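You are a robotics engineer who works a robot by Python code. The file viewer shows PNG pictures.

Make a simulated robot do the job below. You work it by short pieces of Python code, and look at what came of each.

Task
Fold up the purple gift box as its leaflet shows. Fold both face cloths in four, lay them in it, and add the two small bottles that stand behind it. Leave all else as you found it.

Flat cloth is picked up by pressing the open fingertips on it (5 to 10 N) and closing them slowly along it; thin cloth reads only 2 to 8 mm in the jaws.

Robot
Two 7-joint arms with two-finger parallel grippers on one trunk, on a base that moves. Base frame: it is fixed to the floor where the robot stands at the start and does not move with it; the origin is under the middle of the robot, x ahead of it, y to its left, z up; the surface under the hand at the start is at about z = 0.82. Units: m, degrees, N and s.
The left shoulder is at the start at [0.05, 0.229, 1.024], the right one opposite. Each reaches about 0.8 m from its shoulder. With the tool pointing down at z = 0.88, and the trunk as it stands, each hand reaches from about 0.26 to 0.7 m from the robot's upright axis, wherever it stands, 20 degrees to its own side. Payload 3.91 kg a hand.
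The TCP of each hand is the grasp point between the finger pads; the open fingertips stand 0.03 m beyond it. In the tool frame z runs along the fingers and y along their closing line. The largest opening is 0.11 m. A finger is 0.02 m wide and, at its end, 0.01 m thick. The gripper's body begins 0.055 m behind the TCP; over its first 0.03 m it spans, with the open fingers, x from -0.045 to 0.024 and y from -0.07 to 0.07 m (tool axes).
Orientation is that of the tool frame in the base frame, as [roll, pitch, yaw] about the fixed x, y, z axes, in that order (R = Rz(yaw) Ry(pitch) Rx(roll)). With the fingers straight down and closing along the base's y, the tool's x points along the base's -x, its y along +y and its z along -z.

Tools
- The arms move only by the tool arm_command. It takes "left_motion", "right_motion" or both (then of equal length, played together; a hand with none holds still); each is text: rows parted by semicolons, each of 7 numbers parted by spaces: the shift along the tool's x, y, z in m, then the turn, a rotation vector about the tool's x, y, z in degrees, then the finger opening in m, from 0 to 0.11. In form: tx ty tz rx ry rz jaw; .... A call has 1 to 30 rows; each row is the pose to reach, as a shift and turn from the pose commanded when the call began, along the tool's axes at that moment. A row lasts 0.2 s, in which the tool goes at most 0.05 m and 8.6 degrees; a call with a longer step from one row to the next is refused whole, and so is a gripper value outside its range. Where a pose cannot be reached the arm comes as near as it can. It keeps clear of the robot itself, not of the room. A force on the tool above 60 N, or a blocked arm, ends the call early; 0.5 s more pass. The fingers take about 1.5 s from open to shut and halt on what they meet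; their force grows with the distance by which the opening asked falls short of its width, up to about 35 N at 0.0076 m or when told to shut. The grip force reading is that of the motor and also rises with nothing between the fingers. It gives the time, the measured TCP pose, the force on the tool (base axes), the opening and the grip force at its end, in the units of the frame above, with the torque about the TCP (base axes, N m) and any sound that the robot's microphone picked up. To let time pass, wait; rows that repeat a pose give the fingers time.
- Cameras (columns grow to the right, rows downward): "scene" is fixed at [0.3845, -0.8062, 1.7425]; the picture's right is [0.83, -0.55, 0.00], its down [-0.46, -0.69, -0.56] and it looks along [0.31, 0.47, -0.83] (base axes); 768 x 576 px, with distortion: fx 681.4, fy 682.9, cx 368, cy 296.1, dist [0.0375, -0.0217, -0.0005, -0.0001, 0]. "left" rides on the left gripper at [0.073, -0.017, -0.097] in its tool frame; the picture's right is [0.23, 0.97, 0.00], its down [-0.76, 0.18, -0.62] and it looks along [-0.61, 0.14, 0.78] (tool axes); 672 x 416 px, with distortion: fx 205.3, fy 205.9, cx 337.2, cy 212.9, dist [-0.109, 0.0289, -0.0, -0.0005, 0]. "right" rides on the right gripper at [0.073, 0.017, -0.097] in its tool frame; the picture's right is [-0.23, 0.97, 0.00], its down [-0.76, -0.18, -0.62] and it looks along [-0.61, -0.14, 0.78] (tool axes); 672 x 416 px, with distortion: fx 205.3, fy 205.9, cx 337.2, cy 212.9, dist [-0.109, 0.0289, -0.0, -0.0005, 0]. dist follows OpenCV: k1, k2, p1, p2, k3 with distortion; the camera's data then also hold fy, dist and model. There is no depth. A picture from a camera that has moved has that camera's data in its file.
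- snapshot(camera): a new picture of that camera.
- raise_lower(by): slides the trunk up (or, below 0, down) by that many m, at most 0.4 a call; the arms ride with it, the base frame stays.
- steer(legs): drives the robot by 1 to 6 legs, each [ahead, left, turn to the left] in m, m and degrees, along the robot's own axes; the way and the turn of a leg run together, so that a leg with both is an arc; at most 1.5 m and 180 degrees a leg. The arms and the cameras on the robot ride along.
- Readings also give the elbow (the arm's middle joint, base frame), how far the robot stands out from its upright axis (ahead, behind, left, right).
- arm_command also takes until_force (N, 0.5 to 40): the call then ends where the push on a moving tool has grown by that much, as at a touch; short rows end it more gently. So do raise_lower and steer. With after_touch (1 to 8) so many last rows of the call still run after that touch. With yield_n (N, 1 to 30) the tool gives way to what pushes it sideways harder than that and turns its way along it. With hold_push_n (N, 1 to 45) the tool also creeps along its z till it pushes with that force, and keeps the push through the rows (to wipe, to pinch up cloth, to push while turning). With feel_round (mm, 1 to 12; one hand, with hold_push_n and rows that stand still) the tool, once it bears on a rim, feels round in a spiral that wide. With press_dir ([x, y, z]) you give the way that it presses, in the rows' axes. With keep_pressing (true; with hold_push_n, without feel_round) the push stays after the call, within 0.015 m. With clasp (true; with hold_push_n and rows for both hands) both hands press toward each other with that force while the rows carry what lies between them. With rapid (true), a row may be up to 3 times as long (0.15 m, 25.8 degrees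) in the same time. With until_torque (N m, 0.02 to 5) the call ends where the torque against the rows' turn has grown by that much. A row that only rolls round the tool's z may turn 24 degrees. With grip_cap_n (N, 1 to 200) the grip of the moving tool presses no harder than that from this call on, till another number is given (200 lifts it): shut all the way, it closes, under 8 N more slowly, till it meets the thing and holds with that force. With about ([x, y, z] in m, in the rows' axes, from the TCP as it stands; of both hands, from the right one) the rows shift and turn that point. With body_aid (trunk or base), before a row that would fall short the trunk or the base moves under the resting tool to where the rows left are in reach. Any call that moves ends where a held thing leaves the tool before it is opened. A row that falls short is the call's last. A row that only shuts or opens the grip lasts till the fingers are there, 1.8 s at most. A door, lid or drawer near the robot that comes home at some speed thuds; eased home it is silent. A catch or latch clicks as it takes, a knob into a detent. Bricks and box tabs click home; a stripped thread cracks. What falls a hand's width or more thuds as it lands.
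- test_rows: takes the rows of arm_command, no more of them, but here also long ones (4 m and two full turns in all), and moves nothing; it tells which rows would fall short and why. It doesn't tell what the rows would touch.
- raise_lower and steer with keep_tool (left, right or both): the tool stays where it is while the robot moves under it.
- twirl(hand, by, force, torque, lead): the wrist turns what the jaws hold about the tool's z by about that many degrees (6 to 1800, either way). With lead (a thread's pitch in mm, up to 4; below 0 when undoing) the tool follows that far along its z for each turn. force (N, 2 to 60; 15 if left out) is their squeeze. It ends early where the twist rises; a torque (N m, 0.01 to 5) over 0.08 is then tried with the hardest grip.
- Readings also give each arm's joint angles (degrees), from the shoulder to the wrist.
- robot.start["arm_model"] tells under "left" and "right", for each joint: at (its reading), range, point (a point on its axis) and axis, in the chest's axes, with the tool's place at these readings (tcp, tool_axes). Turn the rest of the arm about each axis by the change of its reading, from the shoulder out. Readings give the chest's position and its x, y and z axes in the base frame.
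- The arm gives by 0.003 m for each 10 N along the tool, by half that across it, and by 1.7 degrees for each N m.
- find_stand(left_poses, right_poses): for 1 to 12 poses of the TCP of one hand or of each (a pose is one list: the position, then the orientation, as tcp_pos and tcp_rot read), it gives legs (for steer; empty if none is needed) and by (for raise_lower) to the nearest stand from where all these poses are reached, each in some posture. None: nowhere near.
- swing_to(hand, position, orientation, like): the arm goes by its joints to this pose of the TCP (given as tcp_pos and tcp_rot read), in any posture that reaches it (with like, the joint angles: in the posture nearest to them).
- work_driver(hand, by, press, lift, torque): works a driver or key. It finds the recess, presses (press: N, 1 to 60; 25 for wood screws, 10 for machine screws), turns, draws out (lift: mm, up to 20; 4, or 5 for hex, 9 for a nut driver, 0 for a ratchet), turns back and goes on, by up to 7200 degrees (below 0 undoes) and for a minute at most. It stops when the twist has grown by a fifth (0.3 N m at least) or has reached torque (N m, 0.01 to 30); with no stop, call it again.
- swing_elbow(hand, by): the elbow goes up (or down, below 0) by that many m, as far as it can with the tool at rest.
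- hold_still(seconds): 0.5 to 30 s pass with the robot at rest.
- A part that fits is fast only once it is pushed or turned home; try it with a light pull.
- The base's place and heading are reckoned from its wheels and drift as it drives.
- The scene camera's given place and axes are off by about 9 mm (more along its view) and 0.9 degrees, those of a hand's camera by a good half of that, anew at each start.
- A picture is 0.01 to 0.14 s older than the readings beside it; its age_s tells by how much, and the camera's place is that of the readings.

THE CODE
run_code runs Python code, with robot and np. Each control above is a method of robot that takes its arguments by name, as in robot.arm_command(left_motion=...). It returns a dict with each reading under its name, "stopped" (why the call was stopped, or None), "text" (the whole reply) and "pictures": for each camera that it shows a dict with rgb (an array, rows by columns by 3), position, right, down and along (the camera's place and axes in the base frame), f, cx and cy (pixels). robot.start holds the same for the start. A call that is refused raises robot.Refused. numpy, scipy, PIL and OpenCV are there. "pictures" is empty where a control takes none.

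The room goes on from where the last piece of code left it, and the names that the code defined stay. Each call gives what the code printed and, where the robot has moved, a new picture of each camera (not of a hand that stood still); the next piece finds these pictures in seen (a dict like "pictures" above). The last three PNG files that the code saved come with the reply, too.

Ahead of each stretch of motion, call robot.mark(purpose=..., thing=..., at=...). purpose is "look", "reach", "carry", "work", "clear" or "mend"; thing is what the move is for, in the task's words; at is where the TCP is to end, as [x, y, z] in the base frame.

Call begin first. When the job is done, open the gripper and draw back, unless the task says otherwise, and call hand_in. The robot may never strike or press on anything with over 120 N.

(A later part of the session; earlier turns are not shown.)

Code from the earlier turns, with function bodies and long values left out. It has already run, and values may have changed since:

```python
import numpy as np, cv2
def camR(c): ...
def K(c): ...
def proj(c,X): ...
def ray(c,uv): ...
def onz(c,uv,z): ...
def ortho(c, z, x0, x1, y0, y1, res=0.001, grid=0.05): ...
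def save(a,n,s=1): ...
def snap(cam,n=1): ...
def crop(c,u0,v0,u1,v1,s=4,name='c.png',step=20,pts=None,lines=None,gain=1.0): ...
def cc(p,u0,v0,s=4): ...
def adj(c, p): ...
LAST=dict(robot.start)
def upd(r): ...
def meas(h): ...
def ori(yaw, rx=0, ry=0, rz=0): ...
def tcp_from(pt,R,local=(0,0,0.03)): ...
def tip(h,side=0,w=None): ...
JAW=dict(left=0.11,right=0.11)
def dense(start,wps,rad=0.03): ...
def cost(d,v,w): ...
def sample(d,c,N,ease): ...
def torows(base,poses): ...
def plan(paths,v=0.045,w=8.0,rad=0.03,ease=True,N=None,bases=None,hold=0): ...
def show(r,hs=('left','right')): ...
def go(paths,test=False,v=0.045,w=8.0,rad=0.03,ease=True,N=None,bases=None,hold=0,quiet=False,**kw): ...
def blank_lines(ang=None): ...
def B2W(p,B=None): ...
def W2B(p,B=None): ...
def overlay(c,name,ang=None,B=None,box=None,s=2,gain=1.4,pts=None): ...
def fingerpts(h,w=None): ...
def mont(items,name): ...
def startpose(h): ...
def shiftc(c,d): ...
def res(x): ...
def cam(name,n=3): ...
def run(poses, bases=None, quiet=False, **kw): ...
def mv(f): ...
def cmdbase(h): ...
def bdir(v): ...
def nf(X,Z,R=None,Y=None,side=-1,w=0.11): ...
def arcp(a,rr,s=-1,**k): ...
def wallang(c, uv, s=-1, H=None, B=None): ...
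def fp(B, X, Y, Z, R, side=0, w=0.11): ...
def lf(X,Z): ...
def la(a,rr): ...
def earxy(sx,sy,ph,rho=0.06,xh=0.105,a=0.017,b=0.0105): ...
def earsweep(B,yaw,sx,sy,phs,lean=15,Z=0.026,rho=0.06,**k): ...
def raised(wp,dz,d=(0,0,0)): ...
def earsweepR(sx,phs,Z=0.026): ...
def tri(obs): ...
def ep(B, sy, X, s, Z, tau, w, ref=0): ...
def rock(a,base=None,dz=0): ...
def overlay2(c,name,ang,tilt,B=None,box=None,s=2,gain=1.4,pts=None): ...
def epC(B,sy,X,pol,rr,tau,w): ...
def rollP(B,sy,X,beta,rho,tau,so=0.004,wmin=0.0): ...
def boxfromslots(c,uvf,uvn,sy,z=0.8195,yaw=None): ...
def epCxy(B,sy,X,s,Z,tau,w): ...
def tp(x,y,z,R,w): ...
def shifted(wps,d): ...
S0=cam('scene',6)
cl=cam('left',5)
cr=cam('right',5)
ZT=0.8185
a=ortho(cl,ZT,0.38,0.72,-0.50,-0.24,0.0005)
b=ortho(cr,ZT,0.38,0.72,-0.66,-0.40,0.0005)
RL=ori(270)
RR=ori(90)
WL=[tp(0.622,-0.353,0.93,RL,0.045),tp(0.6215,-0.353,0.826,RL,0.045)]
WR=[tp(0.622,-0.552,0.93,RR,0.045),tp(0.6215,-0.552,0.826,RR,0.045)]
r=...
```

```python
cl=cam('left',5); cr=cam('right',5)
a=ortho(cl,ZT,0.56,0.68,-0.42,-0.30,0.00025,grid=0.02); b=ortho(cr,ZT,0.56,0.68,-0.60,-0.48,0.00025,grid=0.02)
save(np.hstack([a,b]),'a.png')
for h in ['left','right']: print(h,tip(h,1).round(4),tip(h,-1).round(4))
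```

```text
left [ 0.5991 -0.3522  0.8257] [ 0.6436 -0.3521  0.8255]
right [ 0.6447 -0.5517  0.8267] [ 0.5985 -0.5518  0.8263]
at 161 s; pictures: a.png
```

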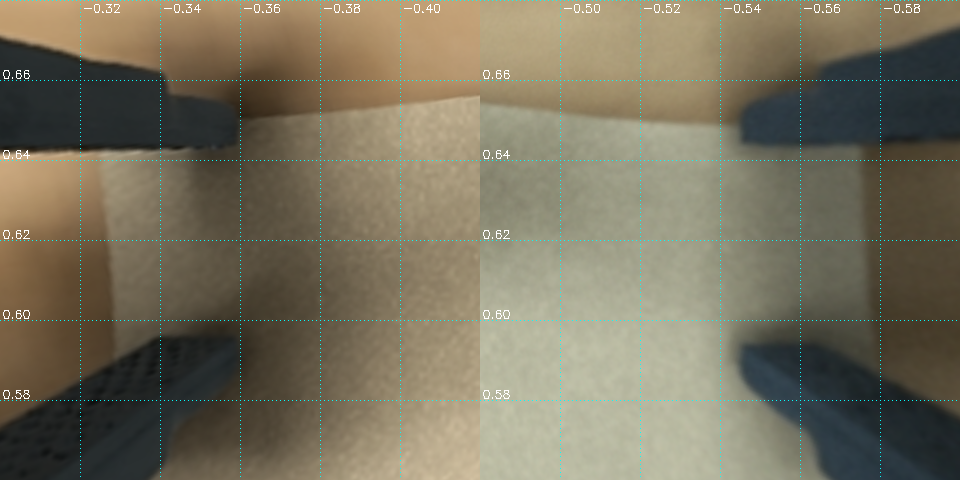

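```python
RL=ori(272); RR=ori(92)
r=run({'left':[tp(0.6200,-0.350,0.8225,RL,0.045)],'right':[tp(0.6185,-0.557,0.8225,RR,0.045)]})
def pinch(hs,w0,N=7,still=5,step=0.005,**kw):
    js=[w0]*still+list(np.arange(w0-step,0.0119,-step))+[0,0,0]
    rows_='; '.join('0 0 0 0 0 0 %.4f'%j for j in js)
    r=upd(robot.arm_command(**{h+'_motion':rows_ for h in hs},hold_push_n=N,**kw))
    for h in hs: JAW[h]=0.0
    show(r,hs); return r
if abs(LAST['left_wrist_force'][0])<1.0:
    robot.mark(purpose='reach',thing='cream face cloth',at=[0.62,-0.35,0.85])
    r=pinch(('left','right'),0.045)
    for h in ['left','right']: print(h,tip(h,1).round(4))
```

```text
t 161.4 stopped: None
left [ 0.6204 -0.351   0.8531] [-179.8   -0.2  -88.3] F [ 0.1 -0.2 -0.1] M [0.04 0.01 0.  ] w 0.0445 g 0.1 q [ 94.  20. -92.  70. -87.  90. -38.]
right [ 0.619  -0.5575  0.8521] [-179.7    0.4   91.9] F [ 0.2 -0.2 -0.1] M [0.   0.03 0.01] w 0.0462 g 0.0 q [ 103.   20. -108.   71.  -74.   82.  -44.]
  | left joints allow a turn about the tool's z of: [130.0, -210.0] | right joints allow a turn about the tool's z of: [230.0, -130.0]
t 167.9 stopped: None
left [ 0.6191 -0.3507  0.8493] [-179.5   -0.5  -88. ] F [-0.6 -1.3  6. ] M [ 0.02 -0.01  0.01] w 0.0023 g 34.8 q [ 93.  20. -92.  71. -87.  89. -37.]
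right [ 0.6186 -0.5565  0.848 ] [-179.7    0.5   92. ] F [-1.5  0.6  8. ] M [-0.03  0.03  0.01] w 0.0023 g 34.9 q [ 102.   20. -108.   71.  -75.   82.  -44.]
  | left joints allow a turn about the tool's z of: [130.0, -210.0] | right joints allow a turn about the tool's z of: [230.0, -130.0]
left [ 0.6182 -0.351   0.8193]
right [ 0.6196 -0.5567  0.818 ]
at 168 s; pictures: scene, right, left
```

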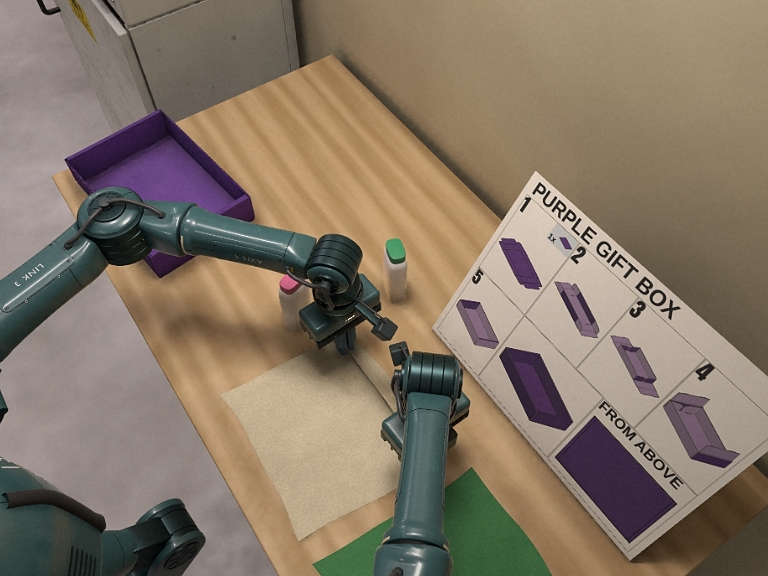

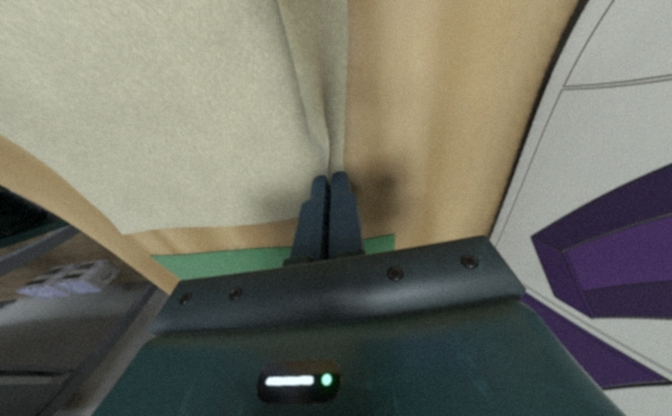

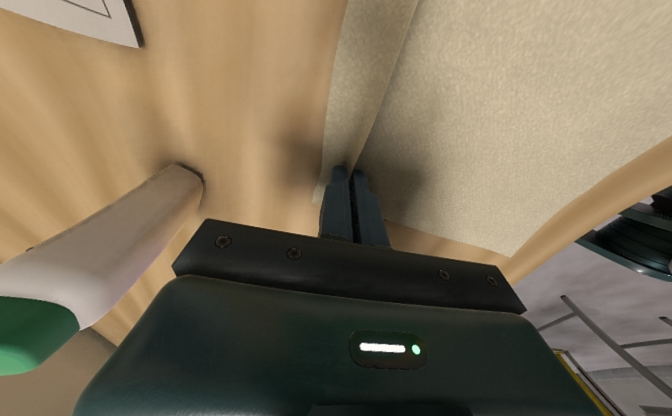

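```python
cl=cam('left',5); cr=cam('right',5); cs=cam('scene',5)
a=ortho(cl,ZT,0.38,0.68,-0.50,-0.28,0.0005,grid=0.02); b=ortho(cr,ZT,0.38,0.68,-0.62,-0.40,0.0005,grid=0.02)
save(np.hstack([a,b]),'a.png')
crop(cs,200,300,460,560,3.5,'b.png')
crop(cl,280,0,460,230,4,'c.png',gain=1.3)
```

```text
at 168 s; pictures: a.png, b.png, c.png
```

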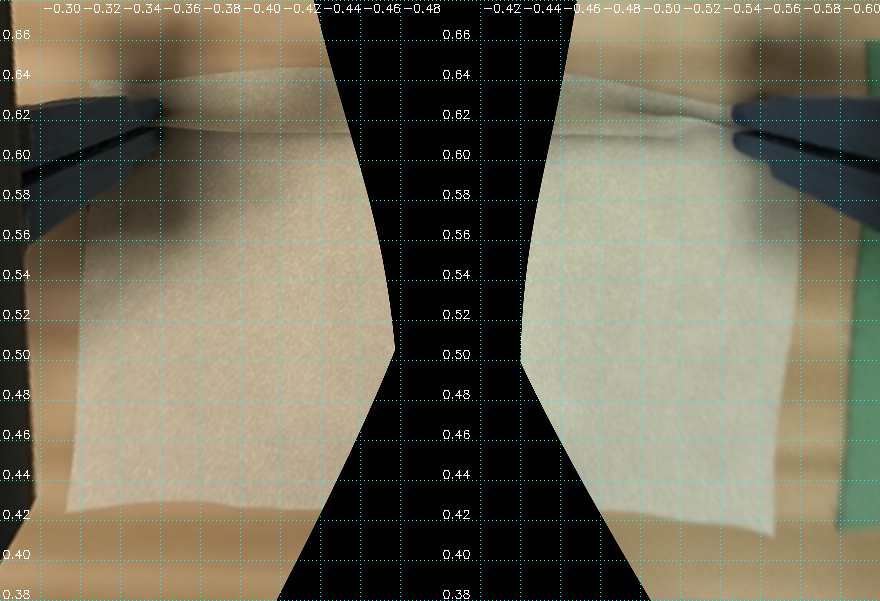

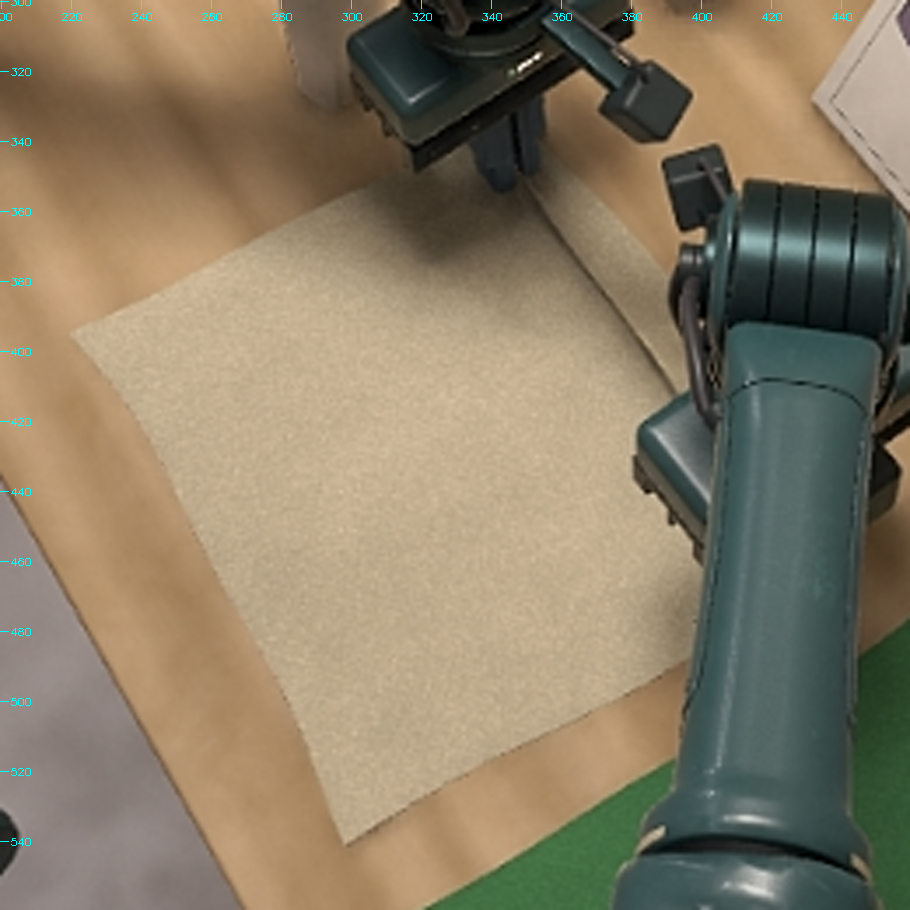

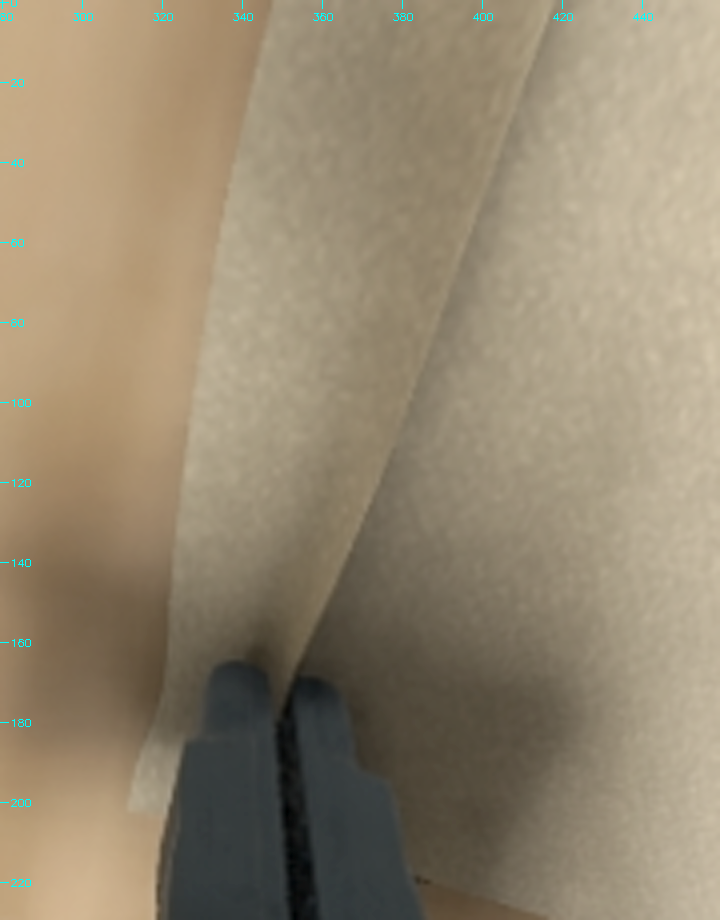

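```python
def arc(p0,p1,H,Rf,zend=0.835,w=0.0):
    # p0,p1: xy of the tips at start and end; Rf(u): orientation along the way
    p0=np.array(p0[:2]);p1=np.array(p1[:2]); out=[]
    for u,hh,lu in [(0.14,0.37,0.05),(0.33,0.8,0.2),(0.53,1.0,0.42),(0.81,0.72,0.75),(1.0,None,1.0)]:
        p=p0+(p1-p0)*u; z=zend if hh is None else 0.819+H*hh
        out.append(tp(p[0],p[1],z,Rf(lu),w))
    return out
WL=arc([0.6185,-0.351],[0.4855,-0.344],0.083,lambda u:ori(272-2*u,ry=-25*u))
WR=arc([0.619,-0.5567],[0.463,-0.548],0.089,lambda u:ori(92-2*u,ry=-25*u))
bs={h:cmdbase(h) for h in ['left','right']}
r=go({'left':WL,'right':WR},test=True,v=0.02,w=5,bases=bs)
if 'every row' in r['text']:
    robot.mark(purpose='work',thing='cream face cloth',at=[float(v) for v in WL[-1][0]])
    r=go({'left':WL,'right':WR},v=0.02,w=5,rad=0.02,bases=bs)
```

```text
14 rows: every row is in reach
t 171.1 stopped: None
left [ 0.4731 -0.3437  0.8602] [-155.2    0.3  -90.3] F [ 0.  -1.3 -0.5] M [0.   0.05 0.03] w 0.0021 g 34.5 q [  97.   37.  -95.  127. -111.   86.    1.]
right [ 0.4503 -0.5478  0.8608] [155.4   0.2  89.8] F [ 0.7  0.3 -1.9] M [ 0.11 -0.01  0.08] w 0.0023 g 35.5 q [ 115.   34. -113.  132. -105.   74.   10.]
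  | left joints allow a turn about the tool's z of: [180.0, -180.0] | right joints allow a turn about the tool's z of: [170.0, -190.0]
at 171 s; pictures: scene, right, left
```

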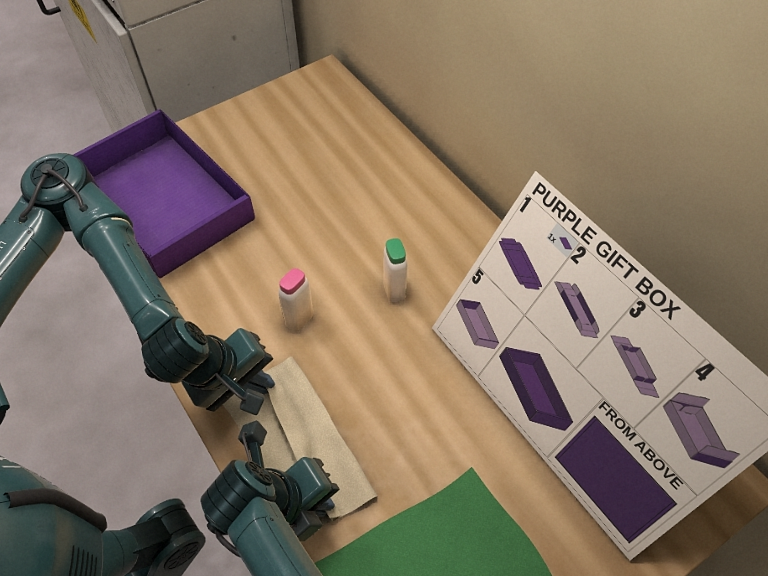

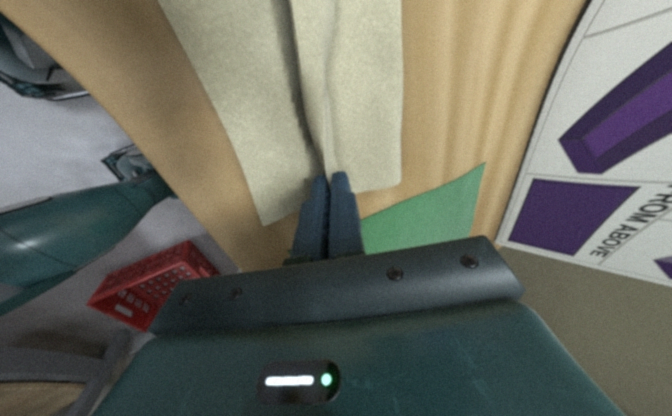

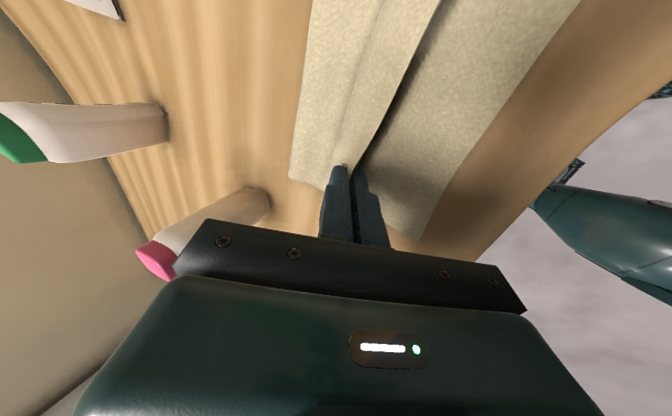

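```python
cl=cam('left',5); cr=cam('right',5); cs=cam('scene',5)
a=ortho(cl,ZT+0.003,0.38,0.60,-0.46,-0.28,0.0004,grid=0.02); b=ortho(cr,ZT+0.003,0.38,0.60,-0.62,-0.44,0.0004,grid=0.02)
save(np.hstack([a,b]),'a.png')
crop(cs,210,340,400,540,4.5,'b.png')
crop(cl,270,0,500,250,4,'c.png',gain=1.2)
```

```text
at 171 s; pictures: a.png, b.png, c.png
```

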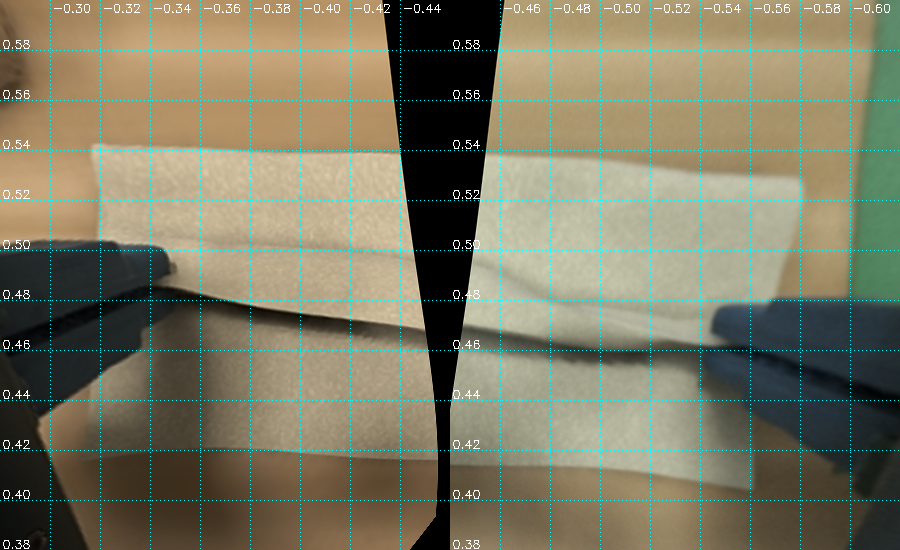

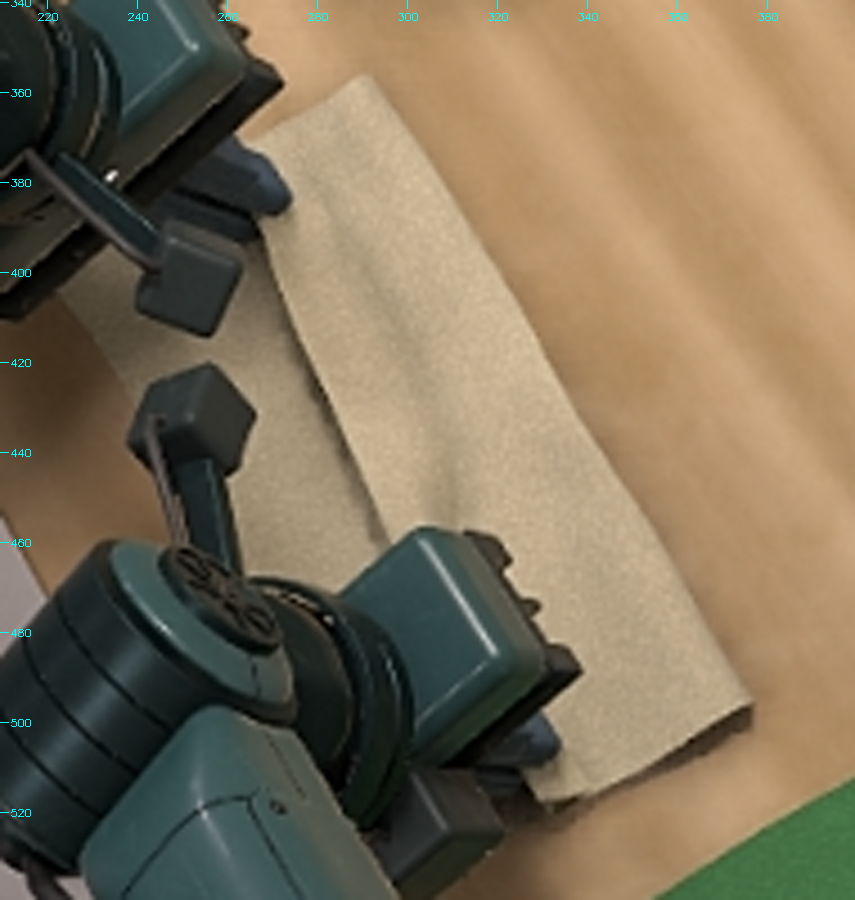

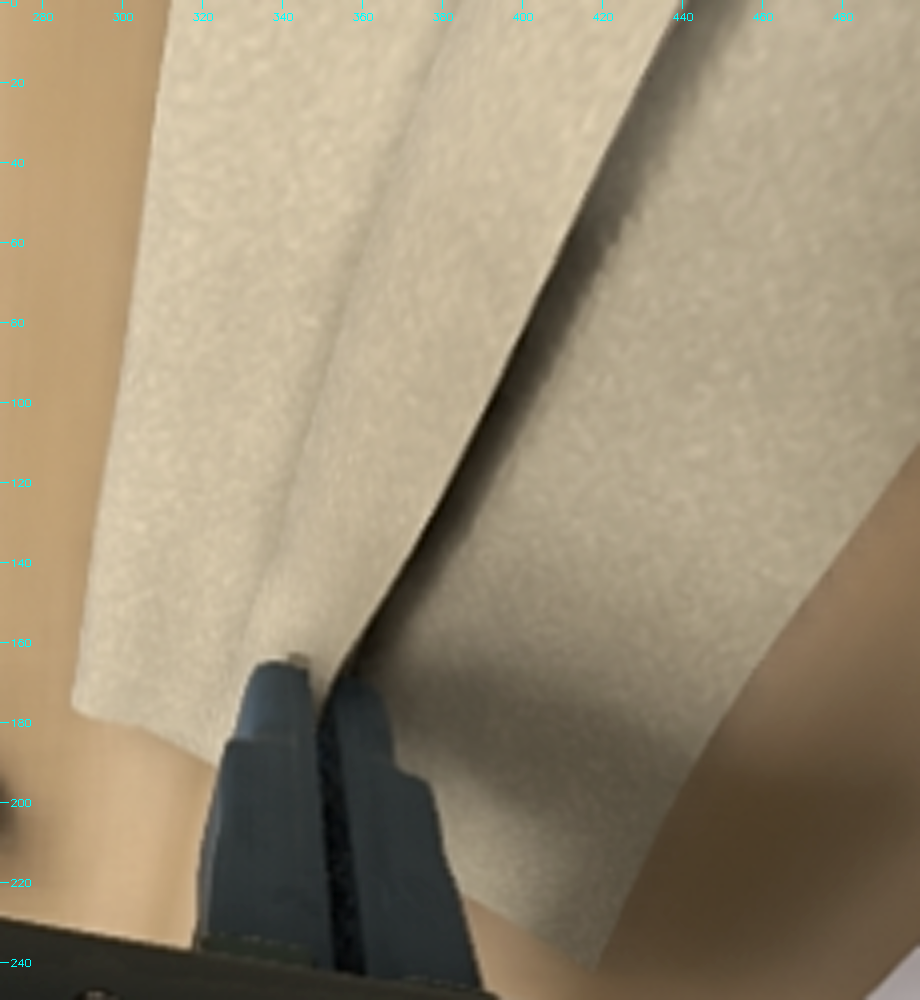

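```python
robot.mark(purpose='clear',thing='cream face cloth',at=[0.465,-0.344,0.868])
P={}
for h in ['left','right']:
    p,R=meas(h)
    P[h]=[(p+np.array([-0.002,0,0.001]),R,0.014),(p+np.array([-0.006,0,0.004]),R,0.028),(p+np.array([-0.010,0,0.007]),R,0.04),(p+np.array([-0.010,0,0.007]),R,0.04)]
r=run(P)
cl=cam('left',5); cr=cam('right',5); cs=cam('scene',5)
a=ortho(cl,ZT+0.003,0.38,0.60,-0.46,-0.28,0.0004,grid=0.02); b=ortho(cr,ZT+0.003,0.38,0.60,-0.62,-0.44,0.0004,grid=0.02)
save(np.hstack([a,b]),'a.png')
crop(cs,210,340,400,540,4.5,'b.png')
```

```text
t 172.3 stopped: None
left [ 0.4636 -0.3434  0.8676] [-155.3    0.3  -90.3] F [-0.1 -0.1  0. ] M [ 0.03 -0.01  0.03] w 0.0405 g 0.0 q [  98.   37.  -95.  129. -110.   87.    3.]
right [ 0.4399 -0.5482  0.8681] [155.4   0.   89.7] F [ 0.7 -0.7 -2. ] M [ 0.07 -0.02  0.05] w 0.0397 g 0.1 q [ 116.   34. -112.  134. -104.   74.   11.]
  | left joints allow a turn about the tool's z of: [180.0, -180.0] | right joints allow a turn about the tool's z of: [170.0, -190.0]
at 172 s; pictures: scene, right, left, a.png, b.png
```

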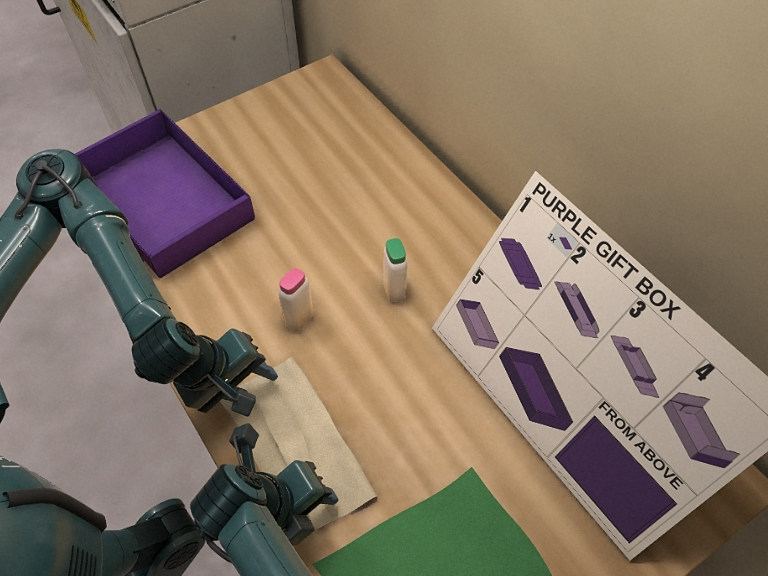

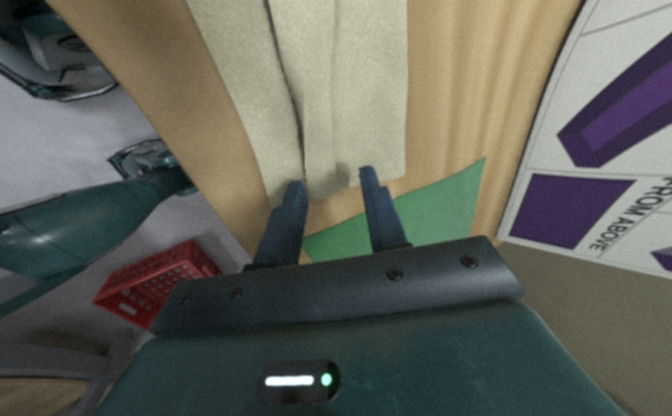

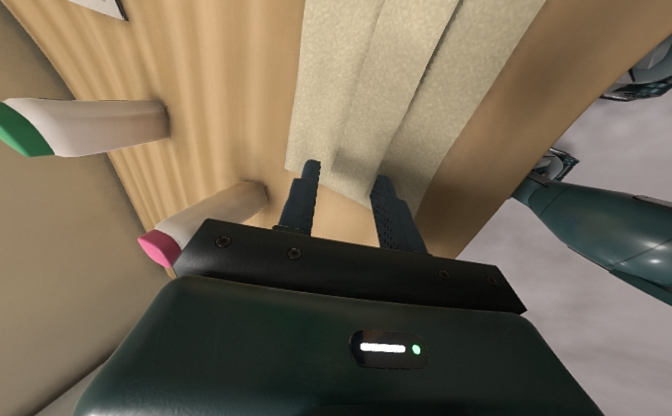

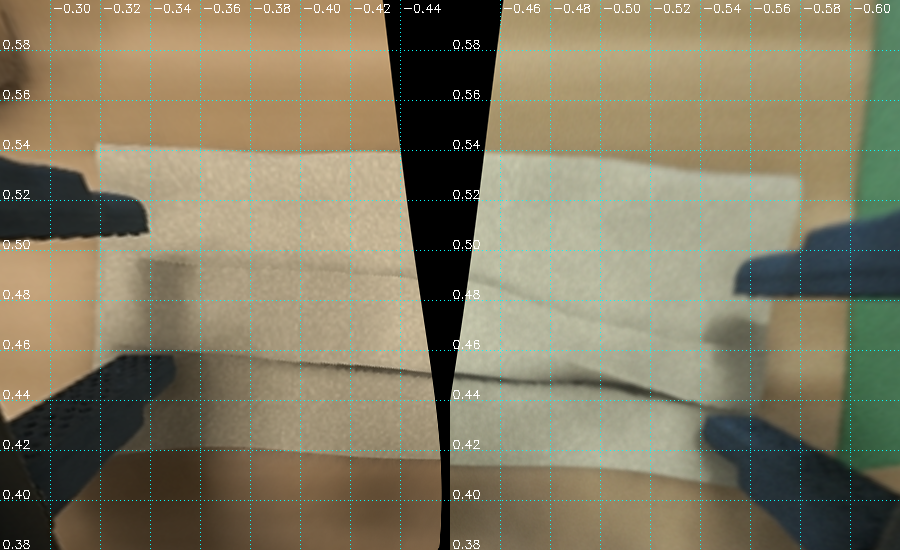

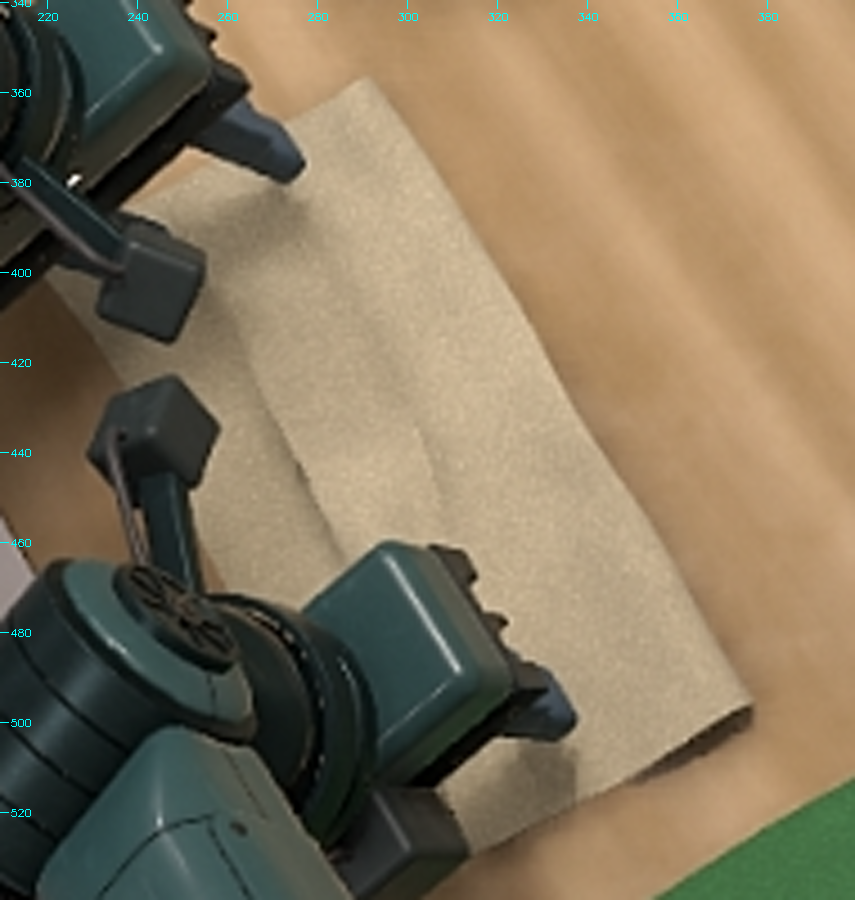

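```python
RL=ori(270); RR=ori(90)
WL=[tp(0.490,-0.344,0.853,ori(270,ry=-15),0.036),tp(0.528,-0.343,0.846,RL,0.032),tp(0.528,-0.343,0.831,RL,0.032)]
WR=[tp(0.468,-0.549,0.853,ori(90,ry=-15),0.036),tp(0.517,-0.550,0.846,RR,0.032),tp(0.517,-0.550,0.831,RR,0.032)]
robot.mark(purpose='mend',thing='cream face cloth',at=[0.528,-0.343,0.85])
r=go({'left':WL,'right':WR},v=0.03,w=7,rad=0.012)
cl=cam('left',5); cr=cam('right',5)
a=ortho(cl,ZT+0.005,0.38,0.60,-0.46,-0.28,0.0004,grid=0.02); b=ortho(cr,ZT+0.005,0.38,0.60,-0.62,-0.44,0.0004,grid=0.02)
save(np.hstack([a,b]),'a.png')
for h in ['left','right']: print(h,tip(h,1).round(4),tip(h,-1).round(4))
```

```text
t 174.1 stopped: None
left [ 0.5283 -0.3433  0.8607] [-1.80e+02  1.00e-01 -8.99e+01] F [-0.1  0.   0.3] M [ 0.01 -0.02  0.  ] w 0.0334 g 0.1 q [ 95.  30. -92.  97. -86.  90. -23.]
right [ 0.5168 -0.5492  0.8607] [179.7   0.2  90.1] F [-0.6 -0.1 -0.3] M [ 0.   -0.08  0.01] w 0.0312 g 0.0 q [ 109.   30. -109.  101.  -76.   78.  -23.]
  | left joints allow a turn about the tool's z of: [140.0, -190.0] | right joints allow a turn about the tool's z of: [210.0, -150.0]
left [ 0.5116 -0.3433  0.8307] [ 0.545  -0.3432  0.8307]
right [ 0.5326 -0.5493  0.8308] [ 0.5014 -0.5493  0.8306]
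at 174 s; pictures: scene, right, left, a.png
```

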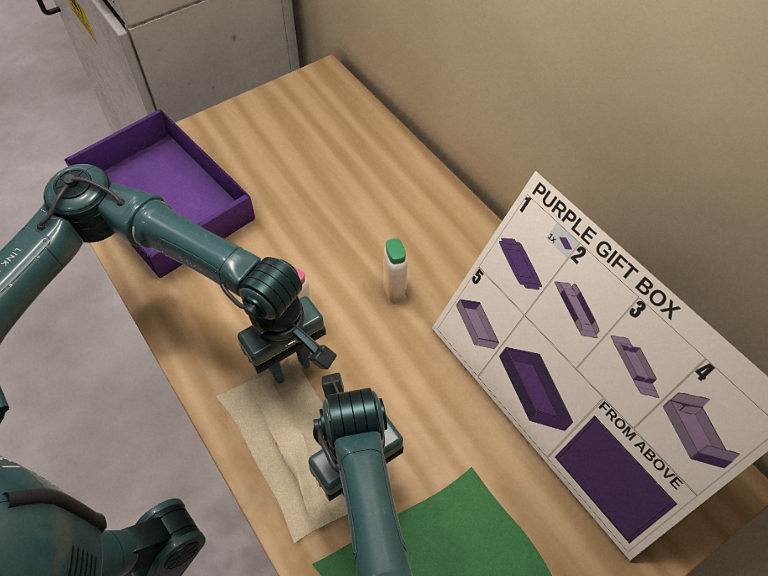

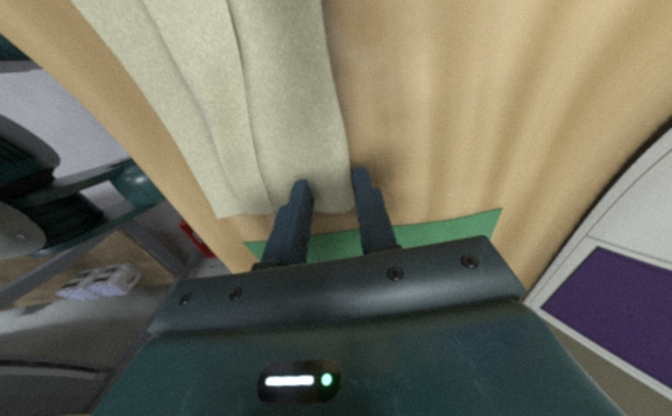

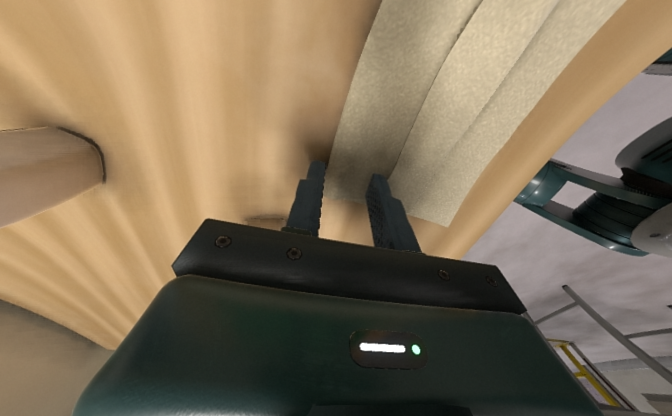

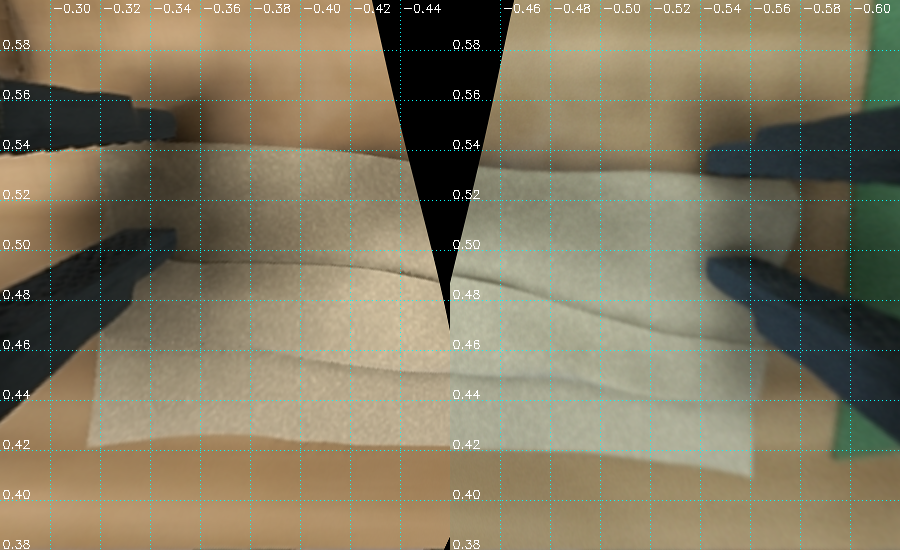

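```python
r=run({'left':[tp(0.5225,-0.343,0.828,RL,0.032)],'right':[tp(0.511,-0.550,0.828,RR,0.032)]},quiet=True)
def pinch(hs,w0,N=7,still=4,step=0.005,**kw):
    js=[w0]*still+list(np.arange(w0-step,0.0119,-step))+[0,0]
    rows_='; '.join('0 0 0 0 0 0 %.4f'%j for j in js)
    r=upd(robot.arm_command(**{h+'_motion':rows_ for h in hs},hold_push_n=N,**kw))
    for h in hs: JAW[h]=0.0
    show(r,hs); return r
r=pinch(('left','right'),0.032,still=5)
cl=cam('left',5); cr=cam('right',5)
a=ortho(cl,ZT+0.003,0.38,0.60,-0.46,-0.28,0.0004,grid=0.02); b=ortho(cr,ZT+0.003,0.38,0.60,-0.62,-0.44,0.0004,grid=0.02)
save(np.hstack([a,b]),'a.png')
for h in ['left','right']: print(h,tip(h,1).round(4),tip(h,-1).round(4))
```

```text
t 182.7 stopped: None
left [ 0.5219 -0.343   0.8507] [-1.798e+02 -1.000e-01 -9.000e+01] F [-0.7 -1.3  7. ] M [0.07 0.07 0.02] w 0.0029 g 4.7 q [ 94.  31. -92.  99. -87.  89. -22.]
right [ 0.5114 -0.5494  0.8495] [-1.798e+02 -1.000e-01  9.010e+01] F [-1.6  0.3  7.5] M [-0.05  0.01  0.  ] w 0.0027 g 6.3 q [ 107.   30. -109.  102.  -77.   77.  -23.]
  | left joints allow a turn about the tool's z of: [150.0, -190.0] | right joints allow a turn about the tool's z of: [210.0, -150.0]
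left [ 0.5206 -0.3431  0.8207] [ 0.5235 -0.3431  0.8207]
right [ 0.5126 -0.5493  0.8195] [ 0.5099 -0.5494  0.8195]
at 183 s; pictures: scene, right, left, a.png
```

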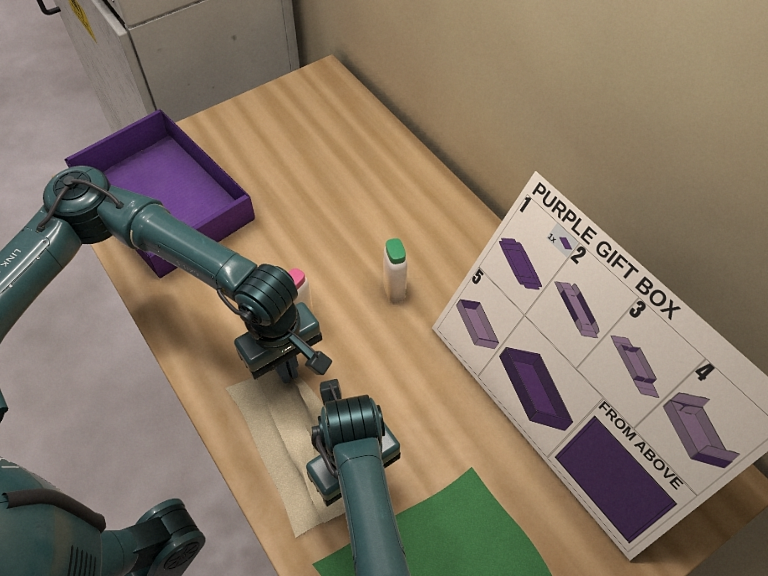

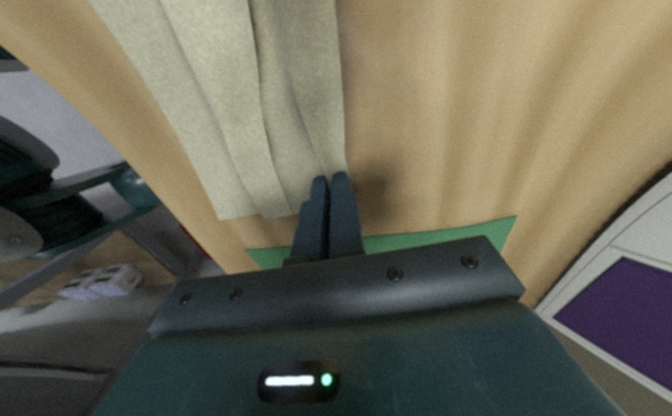

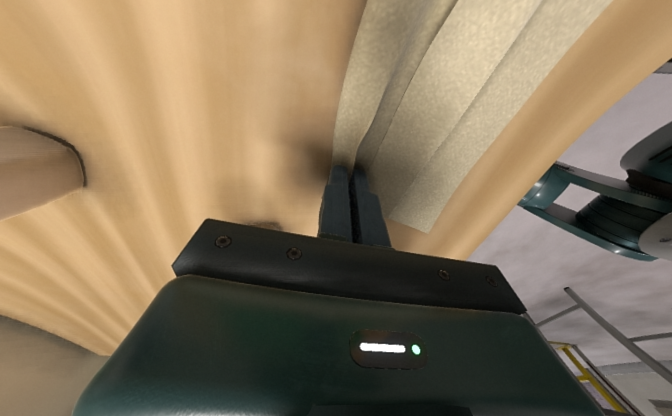

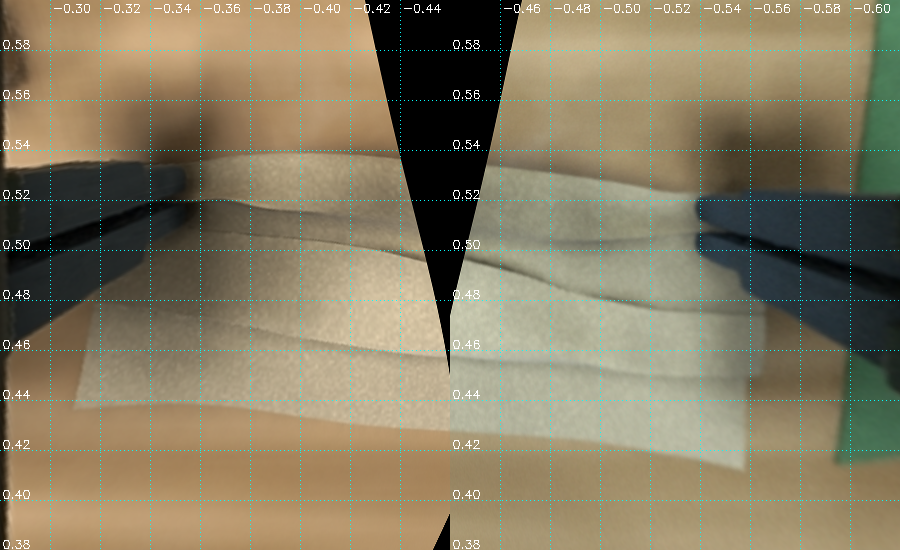

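```python
r=upd(robot.hold_still(seconds=0.5)); show(r)
cl=cam('left',5); cr=cam('right',5)
crop(cl,300,40,470,240,4.5,'a.png',gain=1.5)
crop(cr,210,40,380,240,4.5,'b.png',gain=1.3)
```

```text
t 183.2 stopped: None
left [ 0.5219 -0.3429  0.8507] [-1.798e+02 -1.000e-01 -9.000e+01] F [-0.7 -1.4  7.1] M [0.07 0.06 0.02] w 0.0029 g 4.7 q [ 94.  31. -92.  99. -87.  89. -22.]
right [ 0.5114 -0.5494  0.8495] [-179.8    0.    90.1] F [-1.4  0.2  7.7] M [-0.03  0.04  0.  ] w 0.0027 g 6.0 q [ 107.   30. -109.  102.  -77.   78.  -23.]
at 183 s; pictures: scene, a.png, b.png
```

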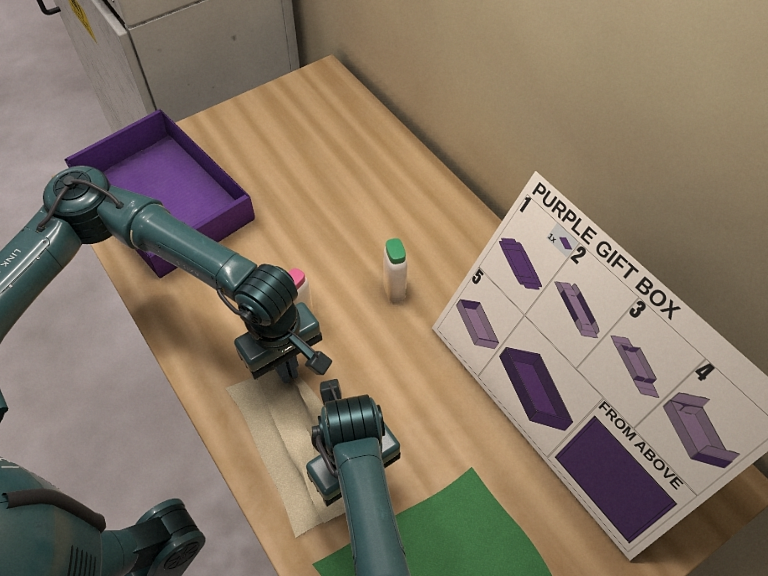

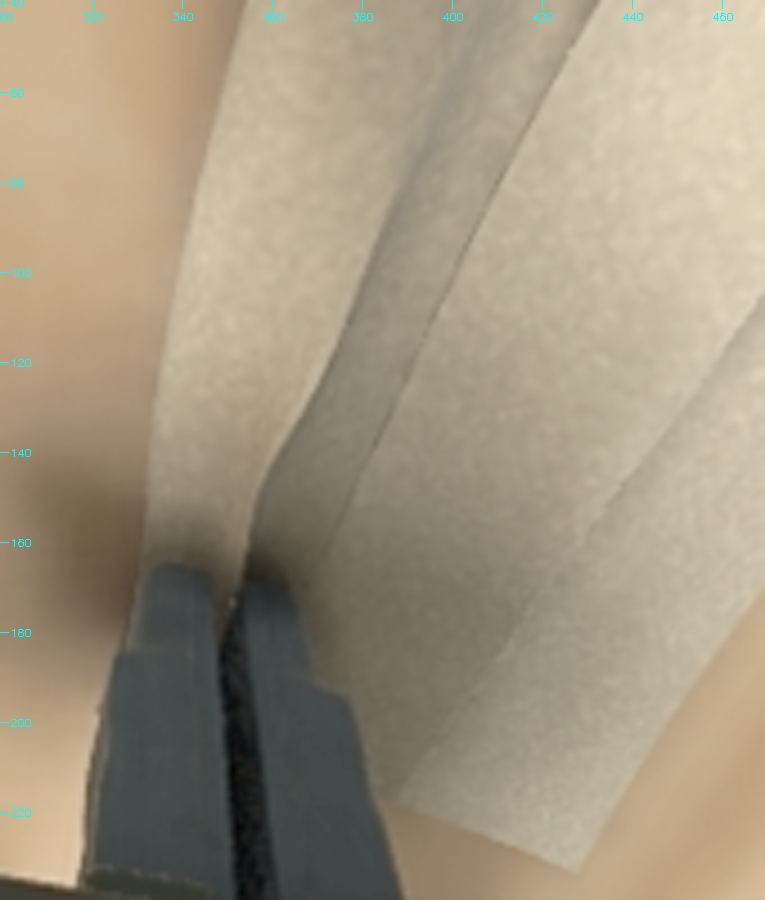

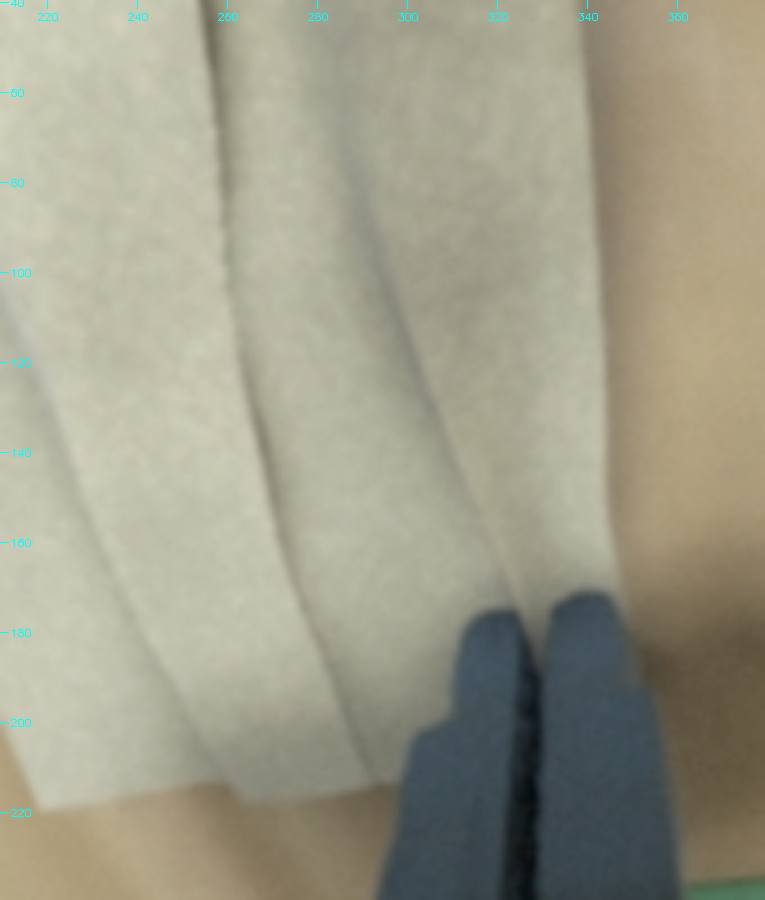

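```python
WL=[tp(0.514,-0.343,0.848,RL,0),tp(0.495,-0.343,0.873,RL,0),tp(0.466,-0.342,0.885,RL,0)]
WR=[tp(0.502,-0.549,0.852,RR,0),tp(0.479,-0.549,0.881,RR,0),tp(0.446,-0.548,0.894,RR,0)]
bs={h:cmdbase(h) for h in ['left','right']}
robot.mark(purpose='mend',thing='cream face cloth',at=[0.466,-0.342,0.915])
r=go({'left':WL,'right':WR},v=0.025,rad=0.015,bases=bs)
cl=cam('left',5); cr=cam('right',5); cs=cam('scene',5)
crop(cs,190,340,380,550,4.2,'b.png')
```

```text
t 184.9 stopped: None
left [ 0.4668 -0.3419  0.9144] [179.7   0.2 -89.9] F [ 0.1 -0.5  0. ] M [0.05 0.02 0.01] w 0.0029 g 3.9 q [100.  34. -87. 110. -79.  96. -14.]
right [ 0.4457 -0.5486  0.9234] [ 1.799e+02 -1.000e-01  8.990e+01] F [-0.4  0.   0. ] M [ 0.01 -0.07  0.  ] w 0.0027 g 6.0 q [ 116.   35. -102.  114.  -69.   84.  -14.]
  | left joints allow a turn about the tool's z of: [160.0, -190.0] | right joints allow a turn about the tool's z of: [210.0, -160.0]
at 185 s; pictures: scene, right, left, b.png
```

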